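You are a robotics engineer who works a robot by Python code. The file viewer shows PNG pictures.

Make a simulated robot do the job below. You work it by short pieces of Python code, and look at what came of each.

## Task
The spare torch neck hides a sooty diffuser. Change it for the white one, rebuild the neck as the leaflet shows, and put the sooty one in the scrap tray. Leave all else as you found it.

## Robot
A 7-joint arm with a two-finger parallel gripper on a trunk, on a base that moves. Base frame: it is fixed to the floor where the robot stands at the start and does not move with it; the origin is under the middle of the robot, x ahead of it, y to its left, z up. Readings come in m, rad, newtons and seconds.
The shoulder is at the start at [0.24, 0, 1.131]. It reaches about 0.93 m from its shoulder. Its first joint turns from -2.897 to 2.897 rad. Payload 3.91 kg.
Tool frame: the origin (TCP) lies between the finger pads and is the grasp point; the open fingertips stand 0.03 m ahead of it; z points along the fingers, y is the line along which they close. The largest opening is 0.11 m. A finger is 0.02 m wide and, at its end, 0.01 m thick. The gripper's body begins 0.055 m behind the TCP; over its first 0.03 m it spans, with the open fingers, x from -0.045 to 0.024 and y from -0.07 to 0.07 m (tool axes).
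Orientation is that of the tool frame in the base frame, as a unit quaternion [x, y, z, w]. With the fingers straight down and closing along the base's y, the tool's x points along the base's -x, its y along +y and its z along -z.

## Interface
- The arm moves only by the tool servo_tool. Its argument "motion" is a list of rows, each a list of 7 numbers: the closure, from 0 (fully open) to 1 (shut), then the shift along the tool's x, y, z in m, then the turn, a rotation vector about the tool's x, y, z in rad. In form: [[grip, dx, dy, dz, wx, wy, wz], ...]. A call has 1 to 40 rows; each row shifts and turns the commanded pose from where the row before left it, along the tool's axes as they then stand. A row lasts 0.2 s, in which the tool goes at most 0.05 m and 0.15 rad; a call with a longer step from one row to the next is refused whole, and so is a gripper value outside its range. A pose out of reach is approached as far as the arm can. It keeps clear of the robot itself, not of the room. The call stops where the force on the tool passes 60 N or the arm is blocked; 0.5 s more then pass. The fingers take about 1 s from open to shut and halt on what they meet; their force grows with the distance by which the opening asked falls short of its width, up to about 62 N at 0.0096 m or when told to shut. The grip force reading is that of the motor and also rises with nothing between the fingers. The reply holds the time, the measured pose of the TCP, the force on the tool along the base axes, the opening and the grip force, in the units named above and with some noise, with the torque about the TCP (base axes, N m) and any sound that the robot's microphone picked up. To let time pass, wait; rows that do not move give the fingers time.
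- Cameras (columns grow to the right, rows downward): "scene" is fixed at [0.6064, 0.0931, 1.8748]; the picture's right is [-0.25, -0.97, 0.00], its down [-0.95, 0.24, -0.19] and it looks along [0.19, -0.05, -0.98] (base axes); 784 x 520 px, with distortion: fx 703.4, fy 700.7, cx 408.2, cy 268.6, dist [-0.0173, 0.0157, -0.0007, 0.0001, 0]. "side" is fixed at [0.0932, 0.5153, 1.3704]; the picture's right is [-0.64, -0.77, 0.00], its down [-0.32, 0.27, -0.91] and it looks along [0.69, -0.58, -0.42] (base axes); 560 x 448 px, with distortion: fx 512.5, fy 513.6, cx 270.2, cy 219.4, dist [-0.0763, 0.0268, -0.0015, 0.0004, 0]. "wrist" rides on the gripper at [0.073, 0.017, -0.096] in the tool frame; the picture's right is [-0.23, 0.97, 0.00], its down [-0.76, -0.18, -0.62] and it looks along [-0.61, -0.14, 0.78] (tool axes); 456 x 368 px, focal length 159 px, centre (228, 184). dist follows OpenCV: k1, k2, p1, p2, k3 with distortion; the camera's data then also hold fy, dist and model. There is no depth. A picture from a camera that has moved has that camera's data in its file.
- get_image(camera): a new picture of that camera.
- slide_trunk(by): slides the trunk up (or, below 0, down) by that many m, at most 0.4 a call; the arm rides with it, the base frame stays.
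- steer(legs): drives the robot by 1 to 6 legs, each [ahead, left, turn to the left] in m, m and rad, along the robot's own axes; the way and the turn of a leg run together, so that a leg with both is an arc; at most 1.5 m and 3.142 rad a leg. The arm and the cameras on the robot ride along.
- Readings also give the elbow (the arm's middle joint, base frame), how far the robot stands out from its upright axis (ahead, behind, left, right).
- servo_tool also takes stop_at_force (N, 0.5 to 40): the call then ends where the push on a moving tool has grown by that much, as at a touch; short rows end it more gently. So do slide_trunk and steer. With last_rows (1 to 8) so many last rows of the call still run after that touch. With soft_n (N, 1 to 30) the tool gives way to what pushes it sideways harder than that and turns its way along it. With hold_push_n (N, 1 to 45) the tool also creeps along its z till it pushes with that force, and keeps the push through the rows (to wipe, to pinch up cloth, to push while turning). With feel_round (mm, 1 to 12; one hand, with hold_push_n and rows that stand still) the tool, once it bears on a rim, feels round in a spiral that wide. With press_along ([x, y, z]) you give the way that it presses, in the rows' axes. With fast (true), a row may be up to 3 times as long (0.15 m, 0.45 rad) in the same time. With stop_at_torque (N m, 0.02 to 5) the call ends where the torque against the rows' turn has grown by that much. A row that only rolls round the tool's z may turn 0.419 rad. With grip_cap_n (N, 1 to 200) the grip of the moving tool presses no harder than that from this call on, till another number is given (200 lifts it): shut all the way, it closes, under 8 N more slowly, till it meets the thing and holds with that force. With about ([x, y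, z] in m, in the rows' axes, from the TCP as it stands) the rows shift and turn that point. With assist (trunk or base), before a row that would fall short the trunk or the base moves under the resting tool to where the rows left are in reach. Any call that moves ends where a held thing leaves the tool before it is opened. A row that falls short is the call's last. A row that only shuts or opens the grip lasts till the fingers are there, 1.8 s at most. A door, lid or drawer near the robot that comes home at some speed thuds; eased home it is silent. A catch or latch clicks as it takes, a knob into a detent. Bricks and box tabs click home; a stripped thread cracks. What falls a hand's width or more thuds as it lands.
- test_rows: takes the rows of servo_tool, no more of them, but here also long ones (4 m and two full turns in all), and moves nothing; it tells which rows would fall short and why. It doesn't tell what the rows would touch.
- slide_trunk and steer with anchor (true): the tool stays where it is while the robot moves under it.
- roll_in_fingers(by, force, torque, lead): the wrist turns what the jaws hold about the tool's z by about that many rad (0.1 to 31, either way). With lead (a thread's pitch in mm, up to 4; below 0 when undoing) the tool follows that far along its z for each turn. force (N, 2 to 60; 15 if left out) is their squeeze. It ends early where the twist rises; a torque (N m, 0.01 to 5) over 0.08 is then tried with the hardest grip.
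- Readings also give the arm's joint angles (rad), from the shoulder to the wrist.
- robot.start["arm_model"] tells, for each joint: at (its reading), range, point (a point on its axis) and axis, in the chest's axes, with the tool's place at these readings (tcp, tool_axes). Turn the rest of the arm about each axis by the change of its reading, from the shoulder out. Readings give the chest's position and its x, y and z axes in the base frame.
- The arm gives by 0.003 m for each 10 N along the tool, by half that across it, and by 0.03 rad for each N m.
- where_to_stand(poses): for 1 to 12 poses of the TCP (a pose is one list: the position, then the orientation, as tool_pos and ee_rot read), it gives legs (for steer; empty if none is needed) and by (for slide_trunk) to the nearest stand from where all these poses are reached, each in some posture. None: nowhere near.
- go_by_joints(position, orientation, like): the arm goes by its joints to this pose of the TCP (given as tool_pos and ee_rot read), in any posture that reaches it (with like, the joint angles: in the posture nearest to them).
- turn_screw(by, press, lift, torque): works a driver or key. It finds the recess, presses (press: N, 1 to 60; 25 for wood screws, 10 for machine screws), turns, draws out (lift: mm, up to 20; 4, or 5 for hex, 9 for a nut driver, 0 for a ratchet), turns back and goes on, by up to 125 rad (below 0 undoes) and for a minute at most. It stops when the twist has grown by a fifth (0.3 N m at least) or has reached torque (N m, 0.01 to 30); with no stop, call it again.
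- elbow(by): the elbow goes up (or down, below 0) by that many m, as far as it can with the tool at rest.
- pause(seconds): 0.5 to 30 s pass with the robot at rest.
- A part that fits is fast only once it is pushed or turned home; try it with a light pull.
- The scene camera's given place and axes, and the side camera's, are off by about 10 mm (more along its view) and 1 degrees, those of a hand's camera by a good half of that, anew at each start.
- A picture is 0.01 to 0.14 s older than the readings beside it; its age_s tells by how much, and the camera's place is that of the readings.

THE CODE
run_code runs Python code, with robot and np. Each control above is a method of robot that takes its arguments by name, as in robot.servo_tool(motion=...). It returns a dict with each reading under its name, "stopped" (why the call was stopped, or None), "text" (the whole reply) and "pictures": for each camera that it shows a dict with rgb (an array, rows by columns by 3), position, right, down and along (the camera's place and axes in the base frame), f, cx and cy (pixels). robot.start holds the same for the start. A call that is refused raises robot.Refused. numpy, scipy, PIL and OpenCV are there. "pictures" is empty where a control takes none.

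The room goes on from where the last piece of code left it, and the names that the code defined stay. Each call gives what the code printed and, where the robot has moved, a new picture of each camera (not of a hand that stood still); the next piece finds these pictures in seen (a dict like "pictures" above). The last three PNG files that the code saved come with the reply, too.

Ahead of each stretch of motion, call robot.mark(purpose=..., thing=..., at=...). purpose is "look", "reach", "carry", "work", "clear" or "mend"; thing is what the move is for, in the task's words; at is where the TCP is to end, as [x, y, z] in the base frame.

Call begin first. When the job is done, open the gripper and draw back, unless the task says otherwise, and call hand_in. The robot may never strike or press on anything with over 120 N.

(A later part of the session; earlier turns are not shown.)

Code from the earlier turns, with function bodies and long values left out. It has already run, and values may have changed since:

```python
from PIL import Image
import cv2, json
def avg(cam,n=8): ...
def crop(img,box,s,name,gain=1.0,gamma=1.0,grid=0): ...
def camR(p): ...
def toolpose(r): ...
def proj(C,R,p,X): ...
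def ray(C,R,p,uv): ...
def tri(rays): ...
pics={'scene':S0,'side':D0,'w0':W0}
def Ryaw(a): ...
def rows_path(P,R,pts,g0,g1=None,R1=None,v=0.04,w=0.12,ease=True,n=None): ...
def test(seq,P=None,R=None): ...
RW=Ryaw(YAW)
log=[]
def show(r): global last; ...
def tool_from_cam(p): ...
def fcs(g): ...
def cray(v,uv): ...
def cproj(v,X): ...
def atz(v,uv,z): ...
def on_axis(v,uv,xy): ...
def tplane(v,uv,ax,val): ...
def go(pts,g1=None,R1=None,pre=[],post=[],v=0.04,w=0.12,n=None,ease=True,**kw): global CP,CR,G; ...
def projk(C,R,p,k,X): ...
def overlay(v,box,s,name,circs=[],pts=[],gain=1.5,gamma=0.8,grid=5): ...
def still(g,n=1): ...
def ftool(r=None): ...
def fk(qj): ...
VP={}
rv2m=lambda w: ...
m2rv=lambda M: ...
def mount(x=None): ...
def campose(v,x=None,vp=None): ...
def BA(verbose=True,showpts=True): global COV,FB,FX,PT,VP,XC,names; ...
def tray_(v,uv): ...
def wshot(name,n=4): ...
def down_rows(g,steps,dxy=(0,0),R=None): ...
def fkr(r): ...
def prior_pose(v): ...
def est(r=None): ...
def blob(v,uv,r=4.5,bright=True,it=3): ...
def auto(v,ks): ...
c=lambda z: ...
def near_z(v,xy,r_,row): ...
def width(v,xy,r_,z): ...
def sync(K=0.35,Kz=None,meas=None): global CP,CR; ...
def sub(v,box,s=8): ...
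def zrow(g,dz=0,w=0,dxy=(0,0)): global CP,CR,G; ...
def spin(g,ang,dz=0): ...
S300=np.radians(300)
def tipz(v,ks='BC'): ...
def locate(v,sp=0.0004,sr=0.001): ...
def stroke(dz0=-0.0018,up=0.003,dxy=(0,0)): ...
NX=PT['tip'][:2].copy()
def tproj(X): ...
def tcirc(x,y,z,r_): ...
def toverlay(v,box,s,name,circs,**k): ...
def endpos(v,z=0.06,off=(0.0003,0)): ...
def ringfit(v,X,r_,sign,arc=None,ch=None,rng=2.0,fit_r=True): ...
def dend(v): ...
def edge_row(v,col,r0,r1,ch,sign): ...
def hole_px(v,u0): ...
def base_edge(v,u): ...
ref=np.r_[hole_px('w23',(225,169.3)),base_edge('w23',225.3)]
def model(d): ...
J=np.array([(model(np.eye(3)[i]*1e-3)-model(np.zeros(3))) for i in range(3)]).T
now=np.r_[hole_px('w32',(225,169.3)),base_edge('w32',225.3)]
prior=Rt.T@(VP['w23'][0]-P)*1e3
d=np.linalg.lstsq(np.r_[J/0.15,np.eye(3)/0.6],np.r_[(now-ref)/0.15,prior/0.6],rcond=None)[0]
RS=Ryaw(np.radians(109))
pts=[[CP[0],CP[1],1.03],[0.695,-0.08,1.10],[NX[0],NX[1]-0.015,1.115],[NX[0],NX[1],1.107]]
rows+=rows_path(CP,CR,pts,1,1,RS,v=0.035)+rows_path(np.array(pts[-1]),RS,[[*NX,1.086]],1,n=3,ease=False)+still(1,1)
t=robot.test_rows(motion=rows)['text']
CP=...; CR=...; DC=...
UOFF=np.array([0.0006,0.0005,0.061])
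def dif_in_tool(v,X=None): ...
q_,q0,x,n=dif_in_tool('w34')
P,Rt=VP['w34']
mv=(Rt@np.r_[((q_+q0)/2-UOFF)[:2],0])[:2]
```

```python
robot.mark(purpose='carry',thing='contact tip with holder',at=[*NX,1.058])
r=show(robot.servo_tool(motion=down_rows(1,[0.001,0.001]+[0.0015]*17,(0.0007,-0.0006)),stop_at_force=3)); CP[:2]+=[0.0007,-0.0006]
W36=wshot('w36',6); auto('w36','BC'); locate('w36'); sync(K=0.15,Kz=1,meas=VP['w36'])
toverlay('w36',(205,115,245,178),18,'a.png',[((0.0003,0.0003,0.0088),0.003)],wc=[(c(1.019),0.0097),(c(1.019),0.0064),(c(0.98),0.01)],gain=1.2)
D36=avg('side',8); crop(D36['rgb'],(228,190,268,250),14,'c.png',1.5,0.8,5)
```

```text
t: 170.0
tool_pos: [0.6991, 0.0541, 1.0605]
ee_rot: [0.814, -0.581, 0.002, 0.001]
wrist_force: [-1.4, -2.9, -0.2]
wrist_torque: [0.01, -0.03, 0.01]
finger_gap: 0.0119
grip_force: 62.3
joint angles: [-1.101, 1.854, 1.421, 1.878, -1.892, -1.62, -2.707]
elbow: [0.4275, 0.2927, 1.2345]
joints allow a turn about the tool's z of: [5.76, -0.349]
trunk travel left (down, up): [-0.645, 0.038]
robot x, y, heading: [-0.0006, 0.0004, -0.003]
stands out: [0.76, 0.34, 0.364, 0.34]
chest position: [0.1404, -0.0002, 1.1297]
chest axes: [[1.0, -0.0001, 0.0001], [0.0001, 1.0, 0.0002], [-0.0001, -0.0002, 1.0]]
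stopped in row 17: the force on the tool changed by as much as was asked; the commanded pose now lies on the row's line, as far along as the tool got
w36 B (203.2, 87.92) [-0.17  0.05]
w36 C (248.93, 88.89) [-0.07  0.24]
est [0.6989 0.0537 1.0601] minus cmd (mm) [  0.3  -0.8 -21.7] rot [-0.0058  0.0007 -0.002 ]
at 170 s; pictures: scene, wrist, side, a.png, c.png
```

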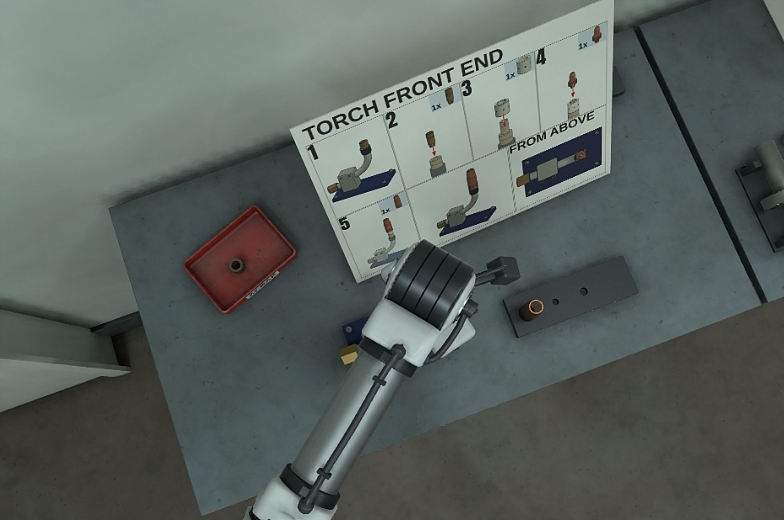

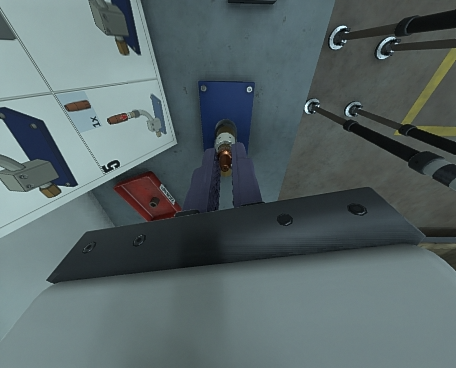

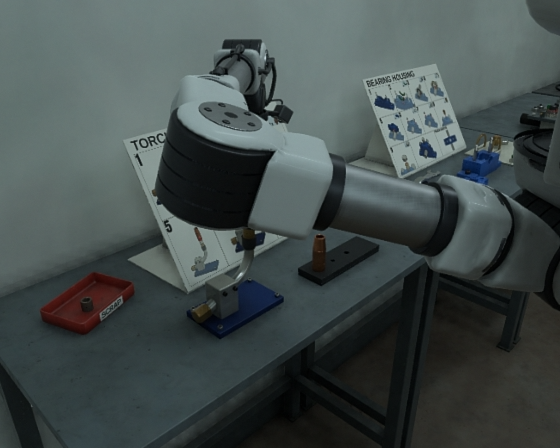

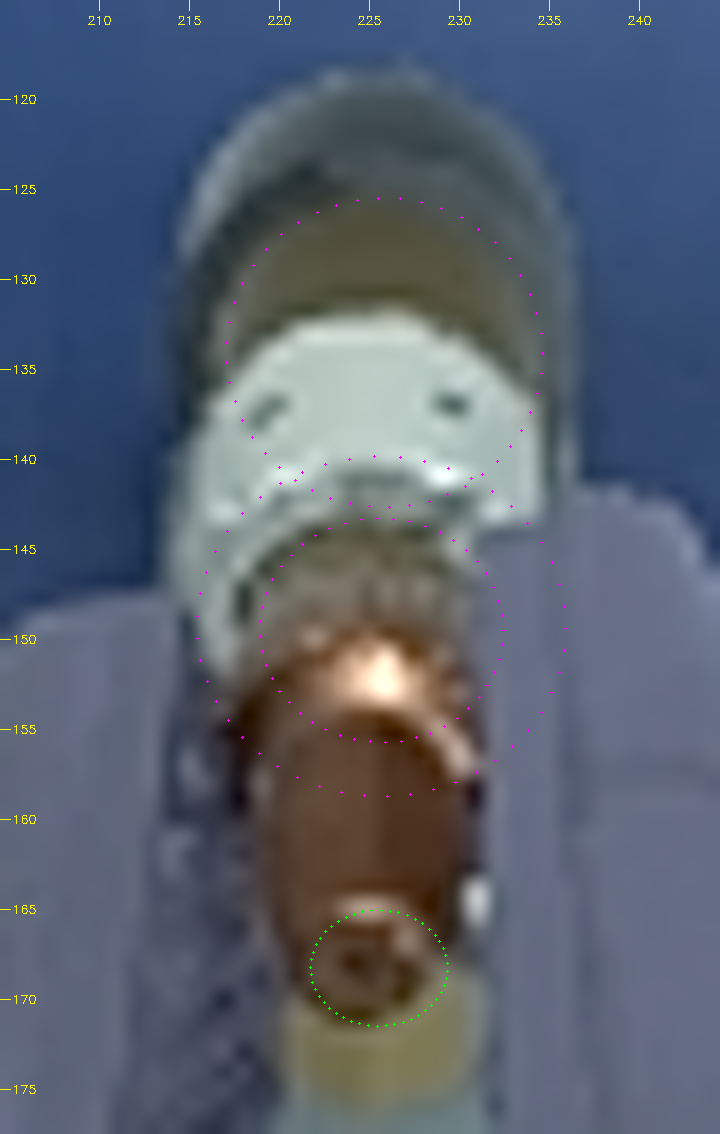

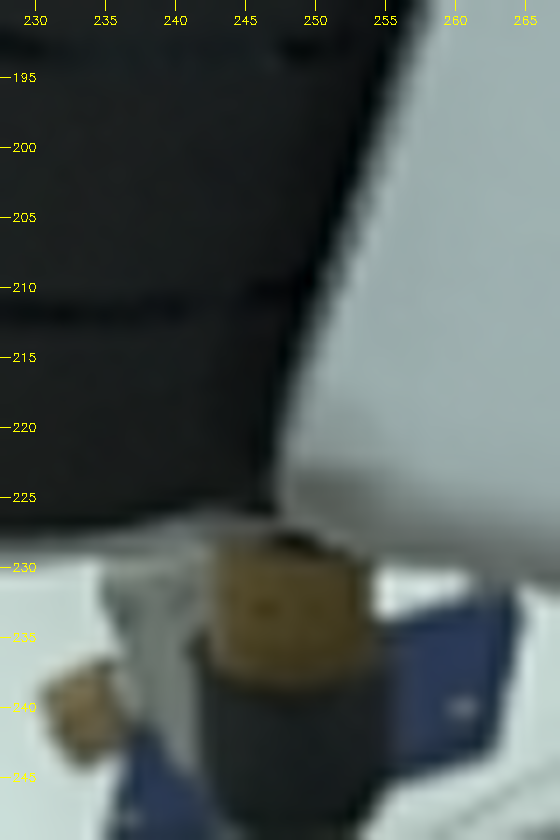

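```python
def tipz(v,ks='BC',u0=None):
    auto(v,ks); locate(v); u=hole_px(v,cproj(v,[*NX,VP[v][0][2]-0.008])[0] if u0 is None else u0)
    print(v,VP[v][0],np.round(u,2),on_axis(v,u,NX)); return on_axis(v,u,NX)[0]
tipz('w36',u0=(224.5,168))
robot.mark(purpose='work',thing='contact tip with holder',at=[*NX,1.0535])
r=show(robot.servo_tool(motion=down_rows(1,[0.0008]*5,(-0.0002,-0.0007)),stop_at_force=4)); CP[:2]+=[-0.0002,-0.0007]
W37=wshot('w37',4); tipz('w37',u0=(224.5,168))
CP[2]=VP['w37'][0][2]-max(0,r['wrist_force'][2])/2200
```

```text
w36 B (203.2, 87.92) [-0.09 -0.06]
w36 C (248.93, 88.89) [0.02 0.13]
w36 [0.6988 0.0537 1.0601] [224.25 168.05] (np.float64(1.0513060708733588), np.float64(0.0009512773605087293))
t: 171.4
tool_pos: [0.6996, 0.0535, 1.0601]
ee_rot: [0.814, -0.581, 0.002, -0.001]
wrist_force: [0.4, 0.1, 0.7]
wrist_torque: [-0.06, 0.03, -0.01]
finger_gap: 0.0119
grip_force: 62.4
joint angles: [-1.1, 1.855, 1.421, 1.88, -1.887, -1.62, -2.71]
elbow: [0.4258, 0.2889, 1.2393]
joints allow a turn about the tool's z of: [5.76, -0.349]
trunk travel left (down, up): [-0.645, 0.038]
robot x, y, heading: [-0.0006, 0.0004, -0.003]
stands out: [0.76, 0.34, 0.364, 0.34]
chest position: [0.1405, 0.0, 1.1296]
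chest axes: [[1.0, 0.0001, -0.0001], [-0.0001, 1.0, 0.0], [0.0001, 0.0, 1.0]]
stopped in row 4: the force on the tool changed by as much as was asked; the commanded pose now lies on the row's line, as far along as the tool got
w37 B (204.13, 87.42) [ 0.16 -0.27]
w37 C (249.9, 88.48) [ 0.2  -0.03]
w37 [0.6995 0.0535 1.0599] [225.35 168.05] (np.float64(1.0507294480039573), np.float64(0.000773572282681978))
at 171 s; pictures: scene, wrist, side
```

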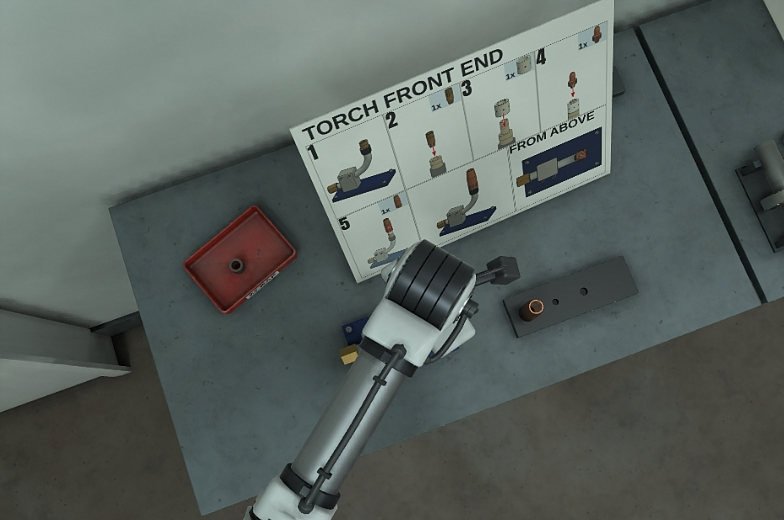

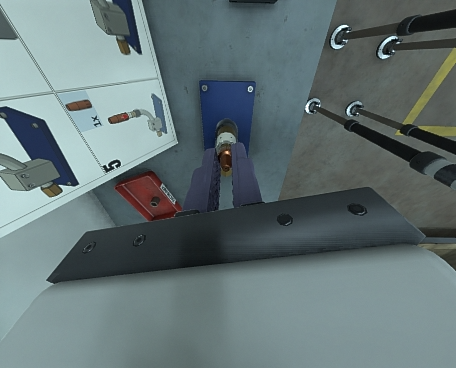

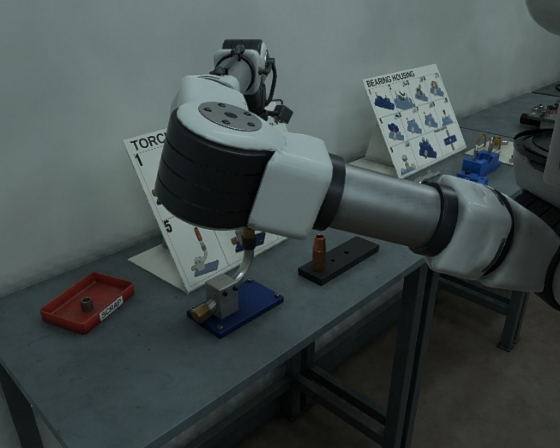

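```python
rows=[zrow(1,-0.0015)]+spin(1,S300,-0.0012)+[zrow(1)]*3
r=show(robot.servo_tool(motion=rows,stop_at_torque=0.12)); print(r['stopped'],CP)
W38=wshot('w38',4); print(VP['w38'])
overlay('w38',(120,0,330,225),5,'a.png',[],[PT[k] for k in 'ABCD'],grid=10)
toverlay('w38',(205,115,245,178),18,'b.png',[((0.0003,0.0003,0.0088),0.003)],wc=[(c(1.019),0.0097),(c(0.98),0.01)],gain=1.3)
```

```text
t: 175.0
tool_pos: [0.6984, 0.0533, 1.0587]
ee_rot: [0.995, -0.097, 0.001, 0.001]
wrist_force: [1.9, -3.5, 4.6]
mean force: [2.43, -3.89, 4.53]
wrist_torque: [-0.03, -0.05, -0.04]
finger_gap: 0.0119
grip_force: 62.6
joint angles: [-1.07, 1.7, 1.321, 1.885, -1.775, -1.761, 2.484]
elbow: [0.4409, 0.2965, 1.1879]
joints allow a turn about the tool's z of: [0.524, -5.585]
trunk travel left (down, up): [-0.645, 0.038]
robot x, y, heading: [-0.0006, 0.0004, -0.003]
stands out: [0.795, 0.34, 0.362, 0.34]
chest position: [0.1405, -0.0007, 1.1327]
chest axes: [[1.0, 0.0, 0.0002], [0.0, 1.0, 0.0003], [-0.0002, -0.0003, 1.0]]
None [0.6984 0.0537 1.0568]
(array([0.6987, 0.053 , 1.0571]), array([[ 0.9812, -0.1927,  0.0022],
       [-0.1927, -0.9812, -0.0029],
       [ 0.0027,  0.0025, -1.    ]]))
at 175 s; pictures: scene, wrist, side, a.png, b.png
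```

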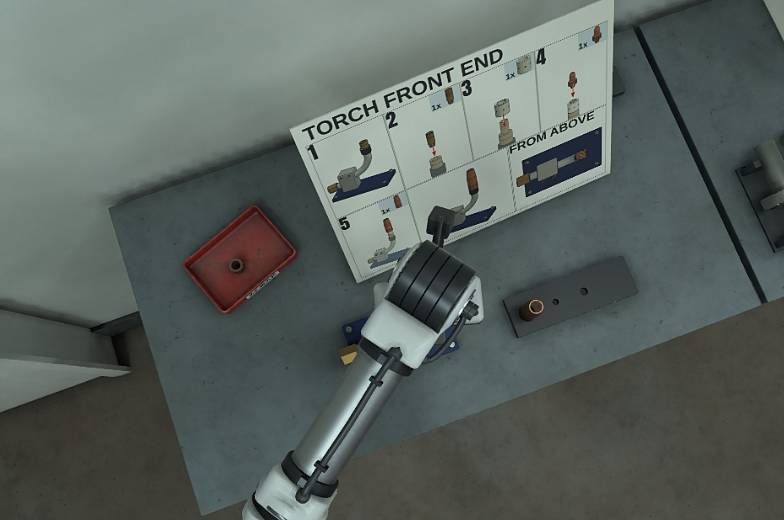

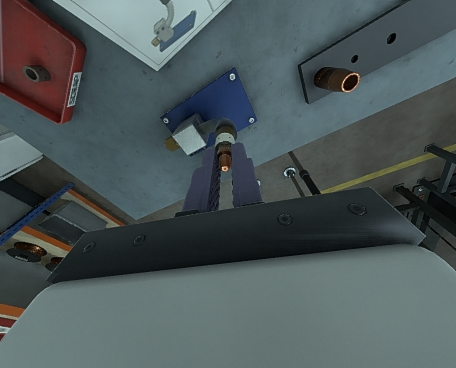

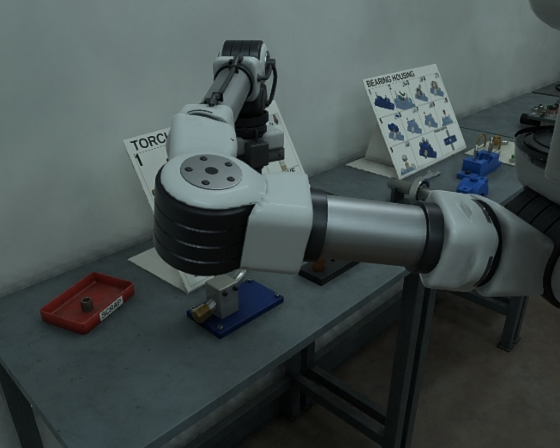

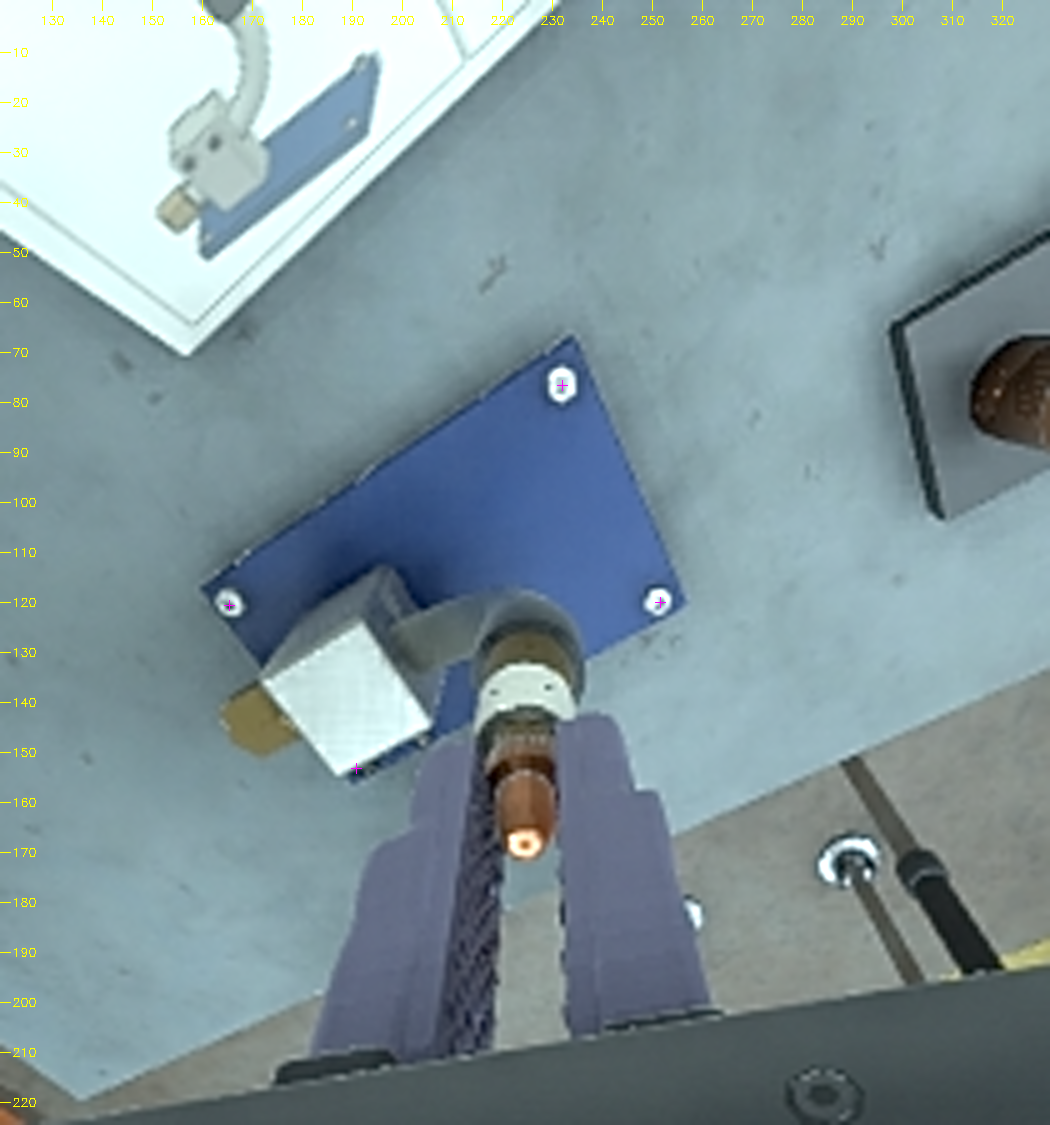

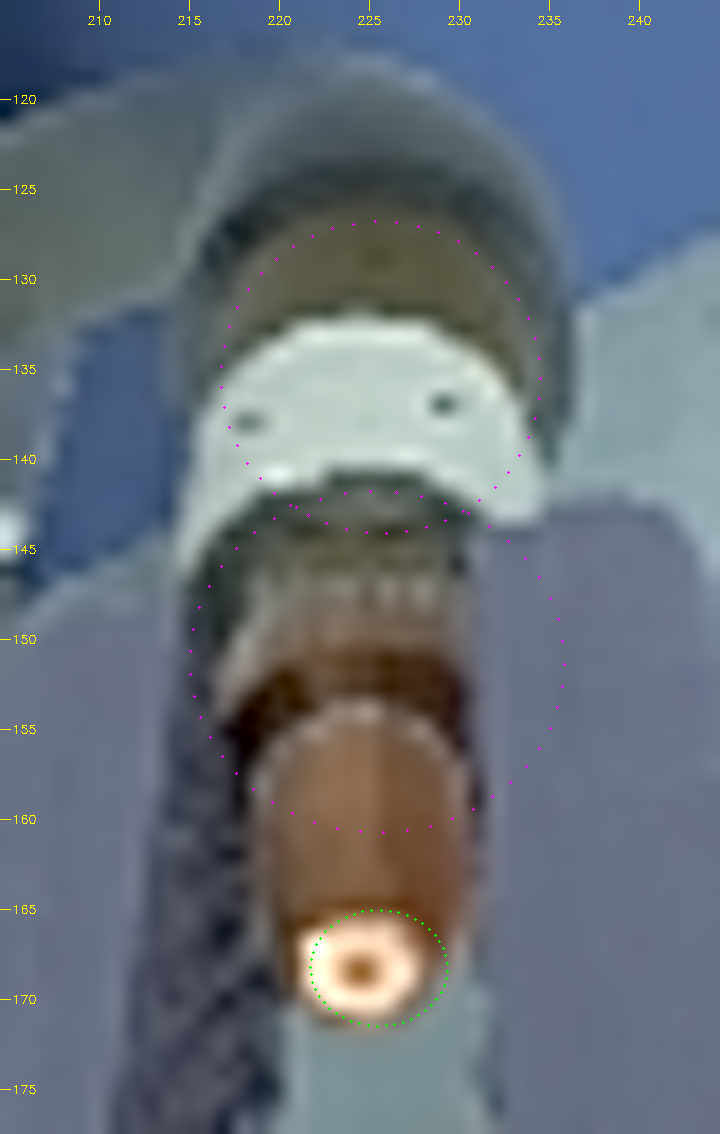

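```python
tipz('w38','ABC',u0=(224.5,168.4))
k=39; dxy=(0.00035,-0.0006); dz0=0.0004
for i in range(3):
    r=robot.servo_tool(motion=[zrow(0.79,0,0,dxy)]+spin(0.79,-S300,dz0)+[zrow(1),zrow(1)]); last=r; log.append(r)
    print('regrip',r['t'],r['stopped'],r['finger_gap'],r['wrist_force'],r['wrist_torque'])
    if r['stopped'] or not 0.011<r['finger_gap']<0.0145: break
    r=robot.servo_tool(motion=spin(1,S300,-0.001)+[zrow(1)]*3,stop_at_torque=0.15); last=r; log.append(r)
    mf=np.array(r.get('mean force',r['wrist_force'])); print(r['t'],r['stopped'],'mean F',mf,'T',r['wrist_torque'],'gap',r['finger_gap'],'cmd',CP,[l for l in r['text'].split('\n') if 'heard' in l])
    v='w%d'%k; wshot(v,3); tipz(v,'ABC',u0=(225,169.3)); k+=1
    dxy=tuple(np.clip(mf[:2]/6700*0.4,-0.0003,0.0003)); dz0=0
    if r['stopped']: break
a=np.hstack([crop(pics['w%d'%j]['rgb'],(205,120,245,178),10,None,1.4,0.8,5) for j in range(38,k)]); Image.fromarray(a).save('c.png')
```

```text
w38 A (165.33, 120.15) [-0.11 -0.44]
w38 B (231.96, 76.31) [-0.1  -0.34]
w38 C (251.26, 120.09) [-0.28  0.12]
w38 [0.6984 0.053  1.0571] [224.55 168.45] (np.float64(1.0483196231374363), np.float64(0.0003912845664932105))
regrip 180.2 None 0.0119 [-0.2, 0.3, -0.6] [0.01, -0.02, -0.03]
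183.7 None mean F [-0.37 -2.22  2.72] T [-0.08, 0.03, 0.0] gap 0.0134 cmd [0.6988 0.0531 1.0562] []
w39 A (165.33, 120.94) [ 0.12 -0.51]
w39 B (232.1, 76.05) [ 0.32 -0.73]
w39 C (251.81, 119.85) [ 0.13 -0.3 ]
w39 [0.699  0.0531 1.0551] [224.95 169.05] (np.float64(1.046516862016956), np.float64(0.0004405242822936348))
regrip 188.5 None 0.0134 [-0.8, 0.0, 0.5] [-0.03, 0.01, -0.02]
192.0 None mean F [ 3.27 -1.21  0.55] T [0.03, 0.04, -0.01] gap 0.0134 cmd [0.6987 0.053  1.0552] []
w40 A (165.96, 121.88) [-0.07  0.2 ]
w40 B (232.66, 77.27) [0.47 0.08]
w40 C (252.38, 120.92) [0.33 0.6 ]
w40 [0.6996 0.0527 1.0558] [223.35 167.35] (np.float64(1.0435838547279095), np.float64(0.001732973191832961))
regrip 196.8 None 0.0133 [0.4, -0.5, 0.0] [0.0, 0.02, 0.01]
200.3 None mean F [ 0.05  0.74 -0.15] T [-0.05, -0.01, -0.04] gap 0.012 cmd [0.6989 0.0529 1.0542] []
w41 A (165.08, 120.68) [-0.12  0.09]
w41 B (232.89, 75.79) [ 0.51 -0.21]
w41 C (252.49, 120.11) [0.39 0.31]
w41 [0.6988 0.0534 1.0539] [225.65 169.05] (np.float64(1.0457804949756293), np.float64(0.00011782557514870444))
at 200 s; pictures: scene, wrist, side, c.png
```

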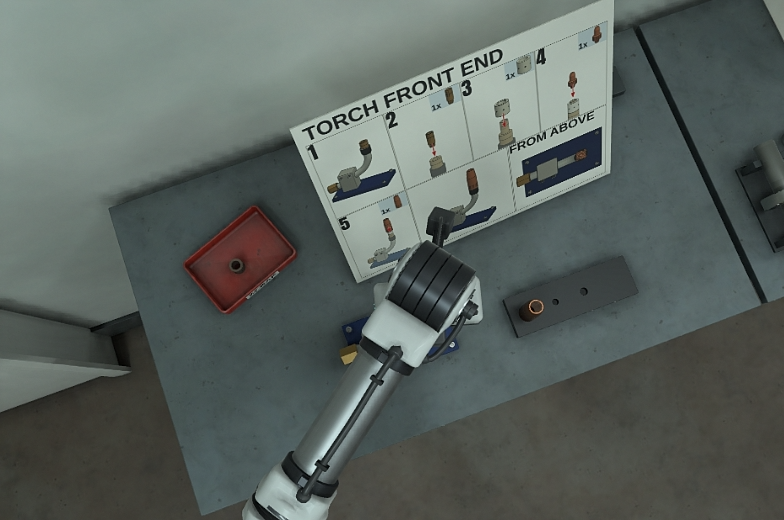

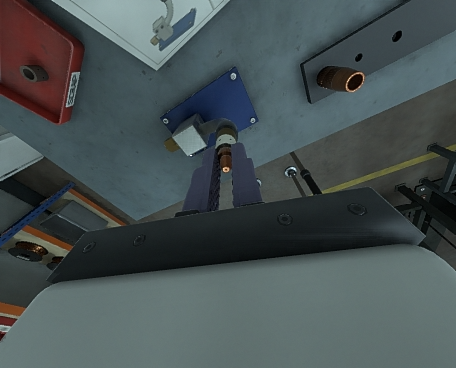

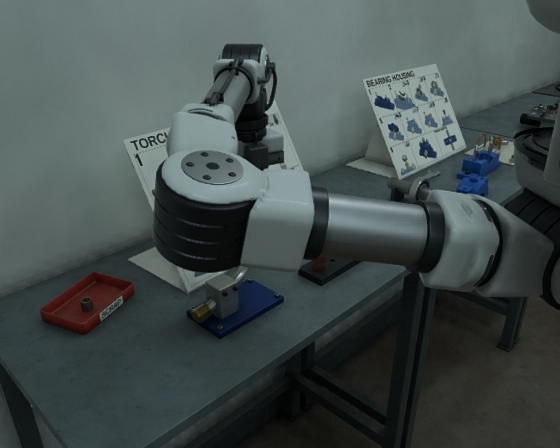

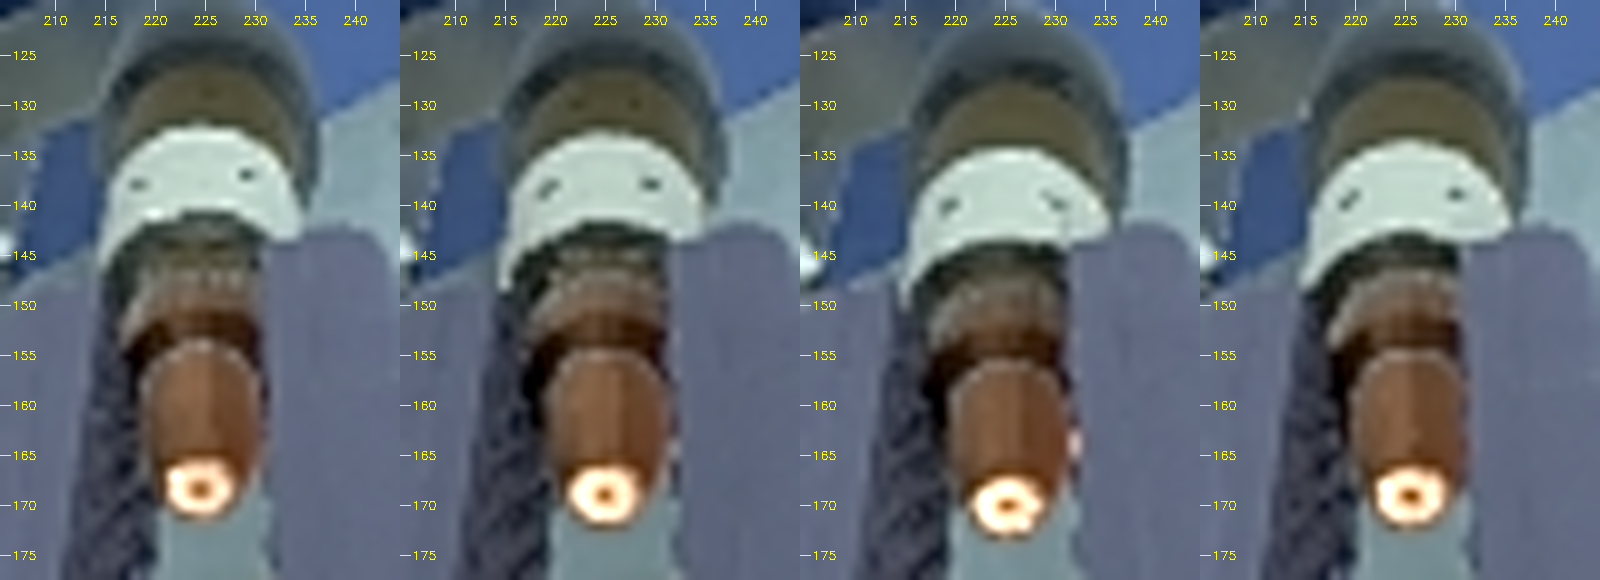

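```python
def spin2(g,ang,dz,step):
    n=int(np.ceil(abs(ang)/step)); return [zrow(g,dz/n,ang/n) for _ in range(n)]
r=robot.servo_tool(motion=[zrow(0.79)]+spin(0.79,-S300,-0.0004)+[zrow(1),zrow(1)]); last=r; log.append(r)
print('regrip',r['t'],r['stopped'],r['finger_gap'],r['wrist_force'],r['wrist_torque'])
W42=wshot('w42',4); tipz('w42','BC',u0=(225,169.5))
CP0,CR0=CP.copy(),CR.copy()
if 0.011<r['finger_gap']<0.0145:
    r=show(robot.servo_tool(motion=spin2(1,S300,-0.0008,0.25)+[zrow(1)]*3,stop_at_torque=0.15))
    W43=wshot('w43',4); print(VP['w43'][0],m2rv(VP['w43'][1]@CR0.T))
    a=np.hstack([crop(pics[v]['rgb'],(205,120,245,178),10,None,1.6,0.8,5) for v in('w14','w42','w43')]); Image.fromarray(a).save('c.png')
```

```text
regrip 205.1 None 0.0133 [-1.1, 0.0, -0.1] [0.03, -0.02, -0.01]
w42 B (202.51, 87.55) [-0.11 -0.34]
w42 C (249.22, 88.52) [-0.11 -0.01]
w42 [0.6992 0.0538 1.0537] [225.05 169.05] (np.float64(1.0465017517371056), np.float64(0.0007005199761958617))
t: 209.2
tool_pos: [0.6994, 0.0542, 1.0525]
ee_rot: [0.92, 0.392, -0.001, 0.0]
wrist_force: [1.2, 1.1, 0.8]
wrist_torque: [0.02, 0.01, -0.12]
finger_gap: 0.0133
grip_force: 62.3
joint angles: [-1.072, 1.707, 1.342, 1.885, -1.777, -1.742, 1.489]
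elbow: [0.4388, 0.2937, 1.1884]
joints allow a turn about the tool's z of: [1.396, -4.538]
trunk travel left (down, up): [-0.648, 0.035]
robot x, y, heading: [-0.0006, 0.0004, -0.003]
stands out: [0.789, 0.34, 0.363, 0.34]
chest position: [0.14, 0.0003, 1.1318]
chest axes: [[1.0, 0.0001, -0.0001], [-0.0001, 1.0, 0.0], [0.0001, 0.0, 1.0]]
stopped in row 19: the torque grew by the amount asked; the commanded pose is now the measured one
[0.6997 0.0534 1.0532] [0.0006 0.0042 2.045 ]
at 209 s; pictures: scene, wrist, side, c.png
```

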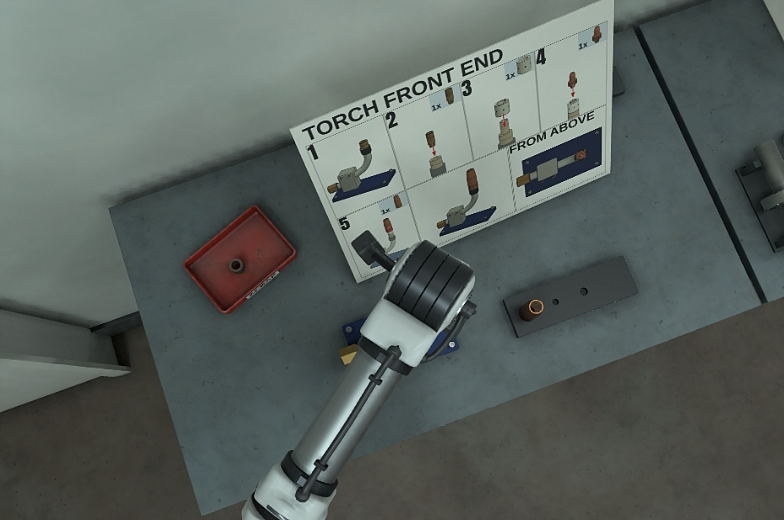

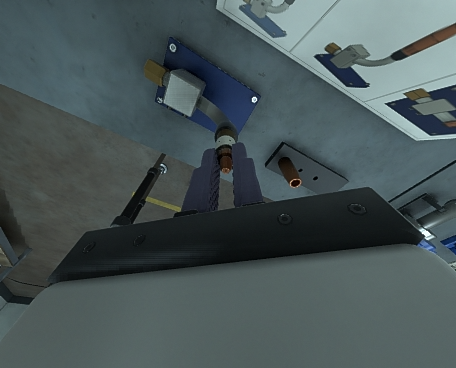

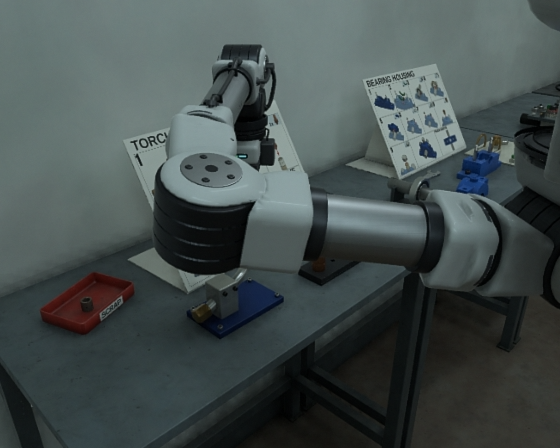

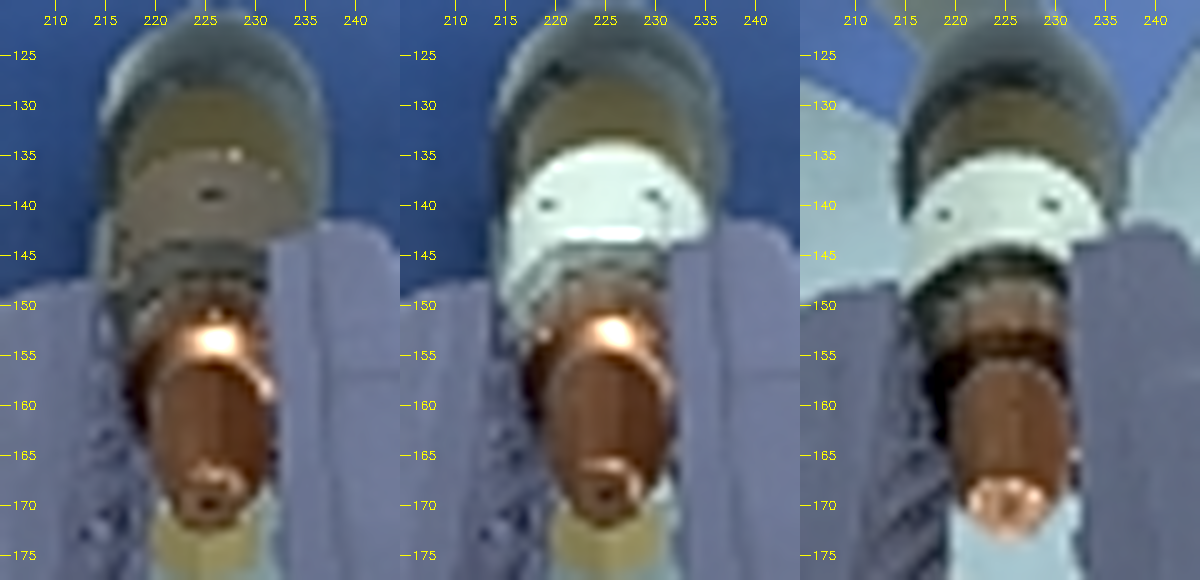

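```python
CP,CR=VP['w43'][0].copy(),VP['w43'][1].copy()
R_b=CR.copy()
r=show(robot.servo_tool(motion=spin2(1,0.12,0,0.02)+[zrow(1)]*2,stop_at_torque=0.36))
P,Rt=est(); print(P,m2rv(R_b.T@Rt))
```

```text
t: 210.9
tool_pos: [0.6993, 0.0542, 1.0525]
ee_rot: [0.94, 0.34, 0.002, 0.002]
wrist_force: [2.6, -0.1, 0.9]
mean force: [3.07, -0.7, 0.03]
wrist_torque: [0.03, -0.03, 0.12]
finger_gap: 0.0133
grip_force: 62.5
joint angles: [-1.073, 1.696, 1.332, 1.89, -1.765, -1.751, 1.595]
elbow: [0.4406, 0.297, 1.1847]
joints allow a turn about the tool's z of: [1.396, -4.712]
trunk travel left (down, up): [-0.648, 0.035]
robot x, y, heading: [-0.0006, 0.0004, -0.003]
stands out: [0.793, 0.34, 0.363, 0.34]
chest position: [0.1401, 0.0001, 1.1317]
chest axes: [[1.0, 0.0, -0.0003], [0.0, 1.0, 0.0001], [0.0003, -0.0001, 1.0]]
[0.6995 0.0538 1.0531] [-0.0038  0.0044  0.1101]
at 211 s; pictures: scene, wrist, side
```

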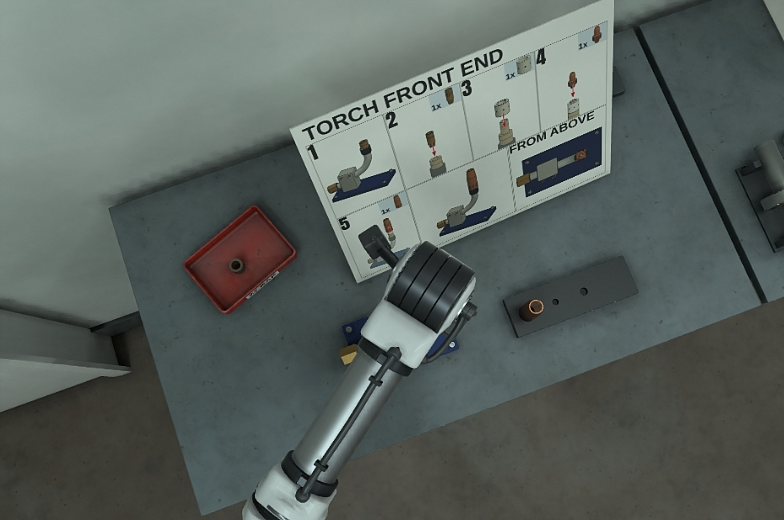

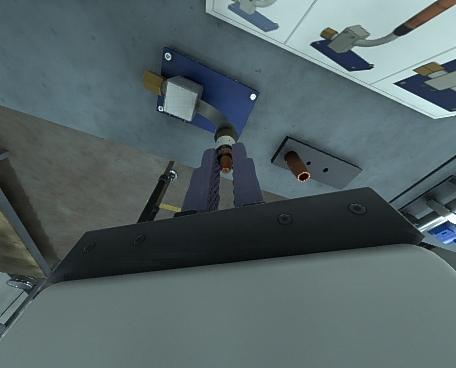

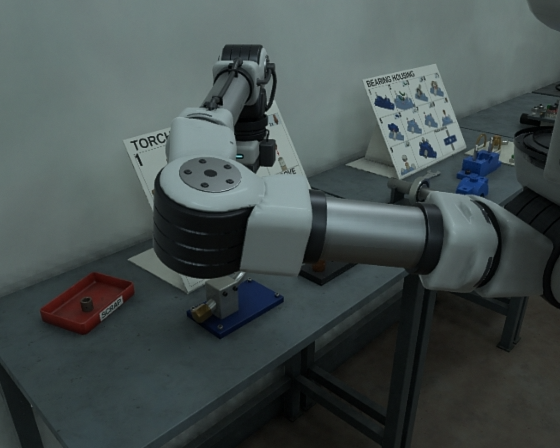

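```python
W44=wshot('w44',8); R_b=VP['w44'][1].copy()
r=show(robot.servo_tool(motion=spin2(1,0.35,0,0.035)+[zrow(1)]*1,stop_at_torque=0.12))
W45=wshot('w45',8); print(VP['w45'][0],m2rv(R_b.T@VP['w45'][1]))
a=np.hstack([crop(pics[v]['rgb'],(211,135,239,178),16,None,2.2,0.8,5) for v in('w43','w44','w45')]); Image.fromarray(a).save('c.png')
```

```text
t: 212.9
tool_pos: [0.699, 0.0538, 1.0524]
ee_rot: [0.971, 0.24, 0.0, 0.0]
wrist_force: [-0.3, 0.3, 0.1]
wrist_torque: [0.01, 0.02, -0.01]
finger_gap: 0.0133
grip_force: 61.7
joint angles: [-1.079, 1.731, 1.361, 1.89, -1.791, -1.714, 1.813]
elbow: [0.4412, 0.296, 1.2004]
joints allow a turn about the tool's z of: [1.222, -4.887]
trunk travel left (down, up): [-0.649, 0.034]
robot x, y, heading: [-0.0006, 0.0004, -0.003]
stands out: [0.797, 0.34, 0.364, 0.34]
chest position: [0.1413, -0.0002, 1.133]
chest axes: [[1.0, 0.0, 0.0], [0.0, 1.0, 0.0], [0.0, 0.0, 1.0]]
stopped in row 7: the torque grew by the amount asked; the commanded pose is now the measured one
[0.699  0.0531 1.053 ] [ 0.0024 -0.0026  0.2113]
at 213 s; pictures: scene, wrist, side, c.png
```

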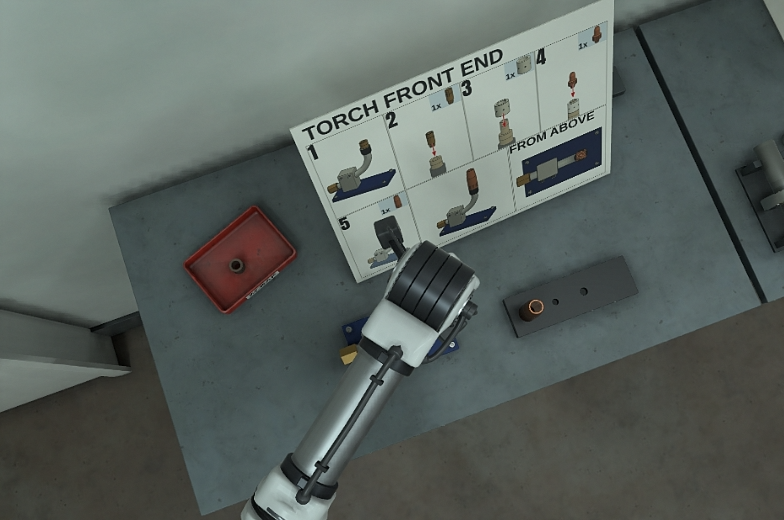

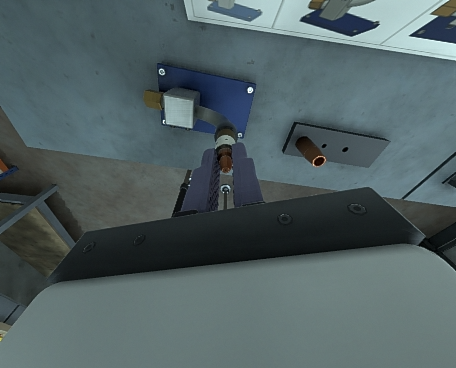

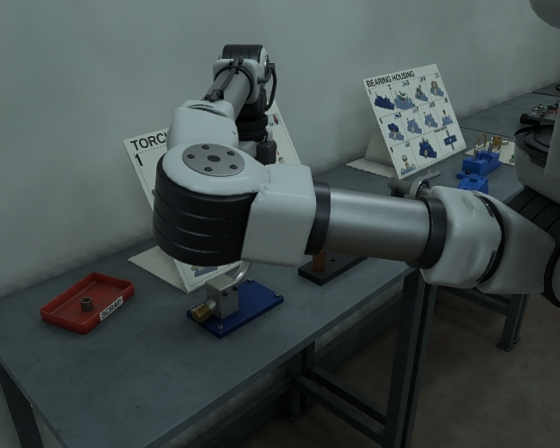

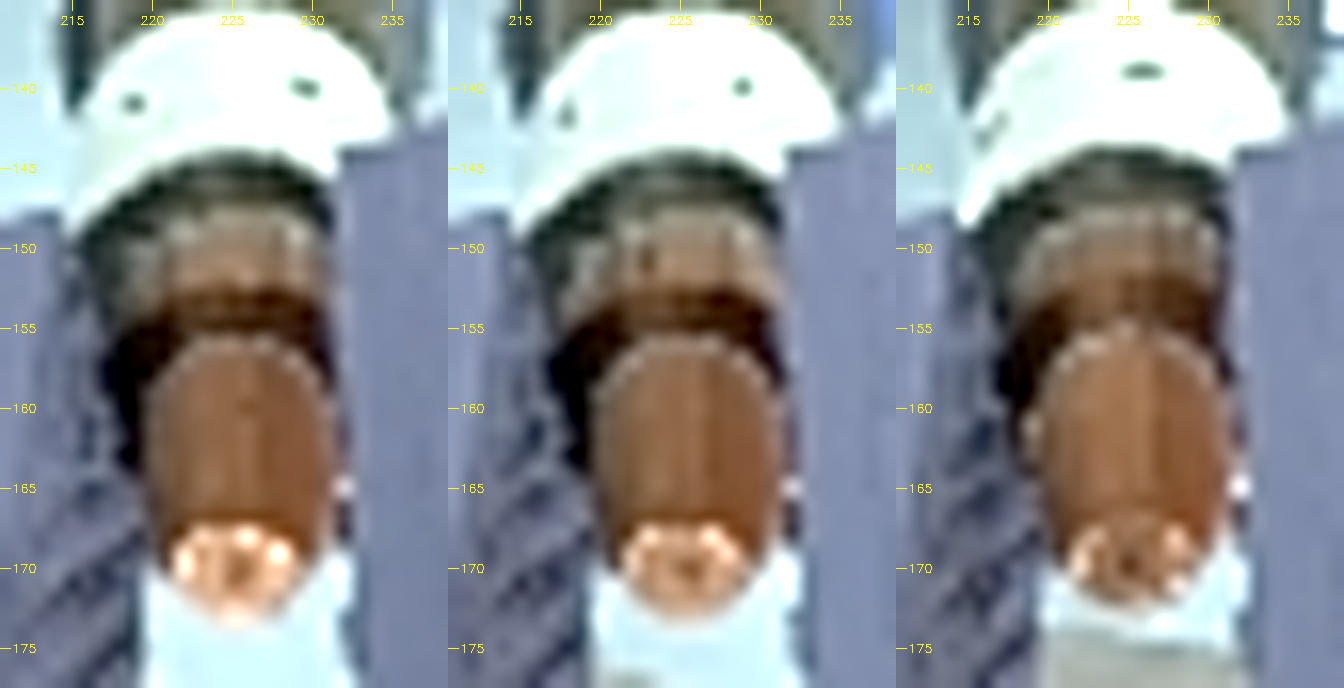

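```python
print(tipz('w45','AB',u0=(225.2,169.8)))
CP,CR=VP['w45'][0].copy(),VP['w45'][1].copy()
robot.mark(purpose='clear',thing='contact tip with holder',at=[CP[0],CP[1],1.09])
G=0.72
go([[CP[0],CP[1],1.088]],pre=still(0.72,2),n=3,ease=False)
NP=np.array([0.6812,-0.1000,0.8985])
robot.mark(purpose='reach',thing='nozzle',at=list(NP))
pts=[[NX[0]-0.003,NX[1]-0.04,1.10],[NP[0],NP[1]+0.02,1.06],[NP[0],NP[1],0.985]]
rows=rows_path(CP,CR,pts,0.72,0.64,RW,v=0.035,w=0.14)+rows_path(np.array(pts[-1]),RW,[NP],0.64,n=5)+still(0.64,1)
t=robot.test_rows(motion=rows)['text']; print(len(rows),t)
if t.startswith('every'):
    show(robot.servo_tool(motion=rows)); CP=NP.copy(); CR=RW.copy(); G=0.64
    W46=wshot('w46',5); print(VP['w46'][0]-CP,m2rv(VP['w46'][1]@CR.T))
    a=np.hstack([crop(pics[v]['rgb'],(190,95,280,220),7,None,2.2,0.8,10) for v in('w6','w46')]); Image.fromarray(a).save('a.png')
    S46=avg('scene',10); pics['scene46']=S46; overlay('scene46',(410,303,440,333),28,'c.png',[(c(1.019),0.0097)],[PT['tip']],gain=1.2,gamma=1)
    D46=avg('side',8); pics['side46']=D46; overlay('side46',(228,190,268,250),16,'b.png',[],[PT['tip']],gain=1.5)
```

```text
w45 A (161.39, 71.41) [-0.28 -0.09]
w45 B (249.78, 89.58) [0.17 0.1 ]
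w45 [0.699  0.0531 1.0528] [225.05 169.85] (np.float64(1.0452122302032167), np.float64(0.00016243713012222403))
1.0452122302032167
t: 215.0
tool_pos: [0.6993, 0.0529, 1.0894]
ee_rot: [0.971, 0.24, 0.0, 0.0]
wrist_force: [0.5, 0.9, 0.1]
wrist_torque: [0.02, 0.01, 0.02]
finger_gap: 0.0313
grip_force: 0.0
joint angles: [-1.073, 1.777, 1.306, 1.854, -1.847, -1.759, 1.824]
elbow: [0.4368, 0.2904, 1.2197]
joints allow a turn about the tool's z of: [1.222, -4.887]
trunk travel left (down, up): [-0.649, 0.034]
robot x, y, heading: [-0.0006, 0.0004, -0.003]
stands out: [0.797, 0.34, 0.36, 0.34]
chest position: [0.1405, 0.0003, 1.134]
chest axes: [[1.0, 0.0, -0.0001], [0.0, 1.0, 0.0], [0.0001, 0.0, 1.0]]
22 every row is in reach
t: 219.5
tool_pos: [0.6816, -0.0981, 0.9]
ee_rot: [0.343, 0.939, 0.0, 0.001]
wrist_force: [0.0, 0.0, 0.3]
wrist_torque: [0.01, 0.01, 0.0]
finger_gap: 0.0391
grip_force: 0.0
joint angles: [-0.749, 1.724, 1.756, 1.984, -1.637, -1.34, -0.517]
elbow: [0.5243, 0.217, 1.1839]
joints allow a turn about the tool's z of: [3.491, -2.618]
trunk travel left (down, up): [-0.649, 0.034]
robot x, y, heading: [-0.0006, 0.0004, -0.003]
stands out: [0.735, 0.34, 0.34, 0.34]
chest position: [0.1401, -0.0002, 1.1345]
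chest axes: [[1.0, 0.0, -0.0001], [0.0, 1.0, 0.0001], [0.0001, -0.0001, 1.0]]
[-0.      0.0008 -0.0001] [ 0.0004 -0.002   0.0004]
at 219 s; pictures: scene, wrist, side, a.png, c.png, b.png
```

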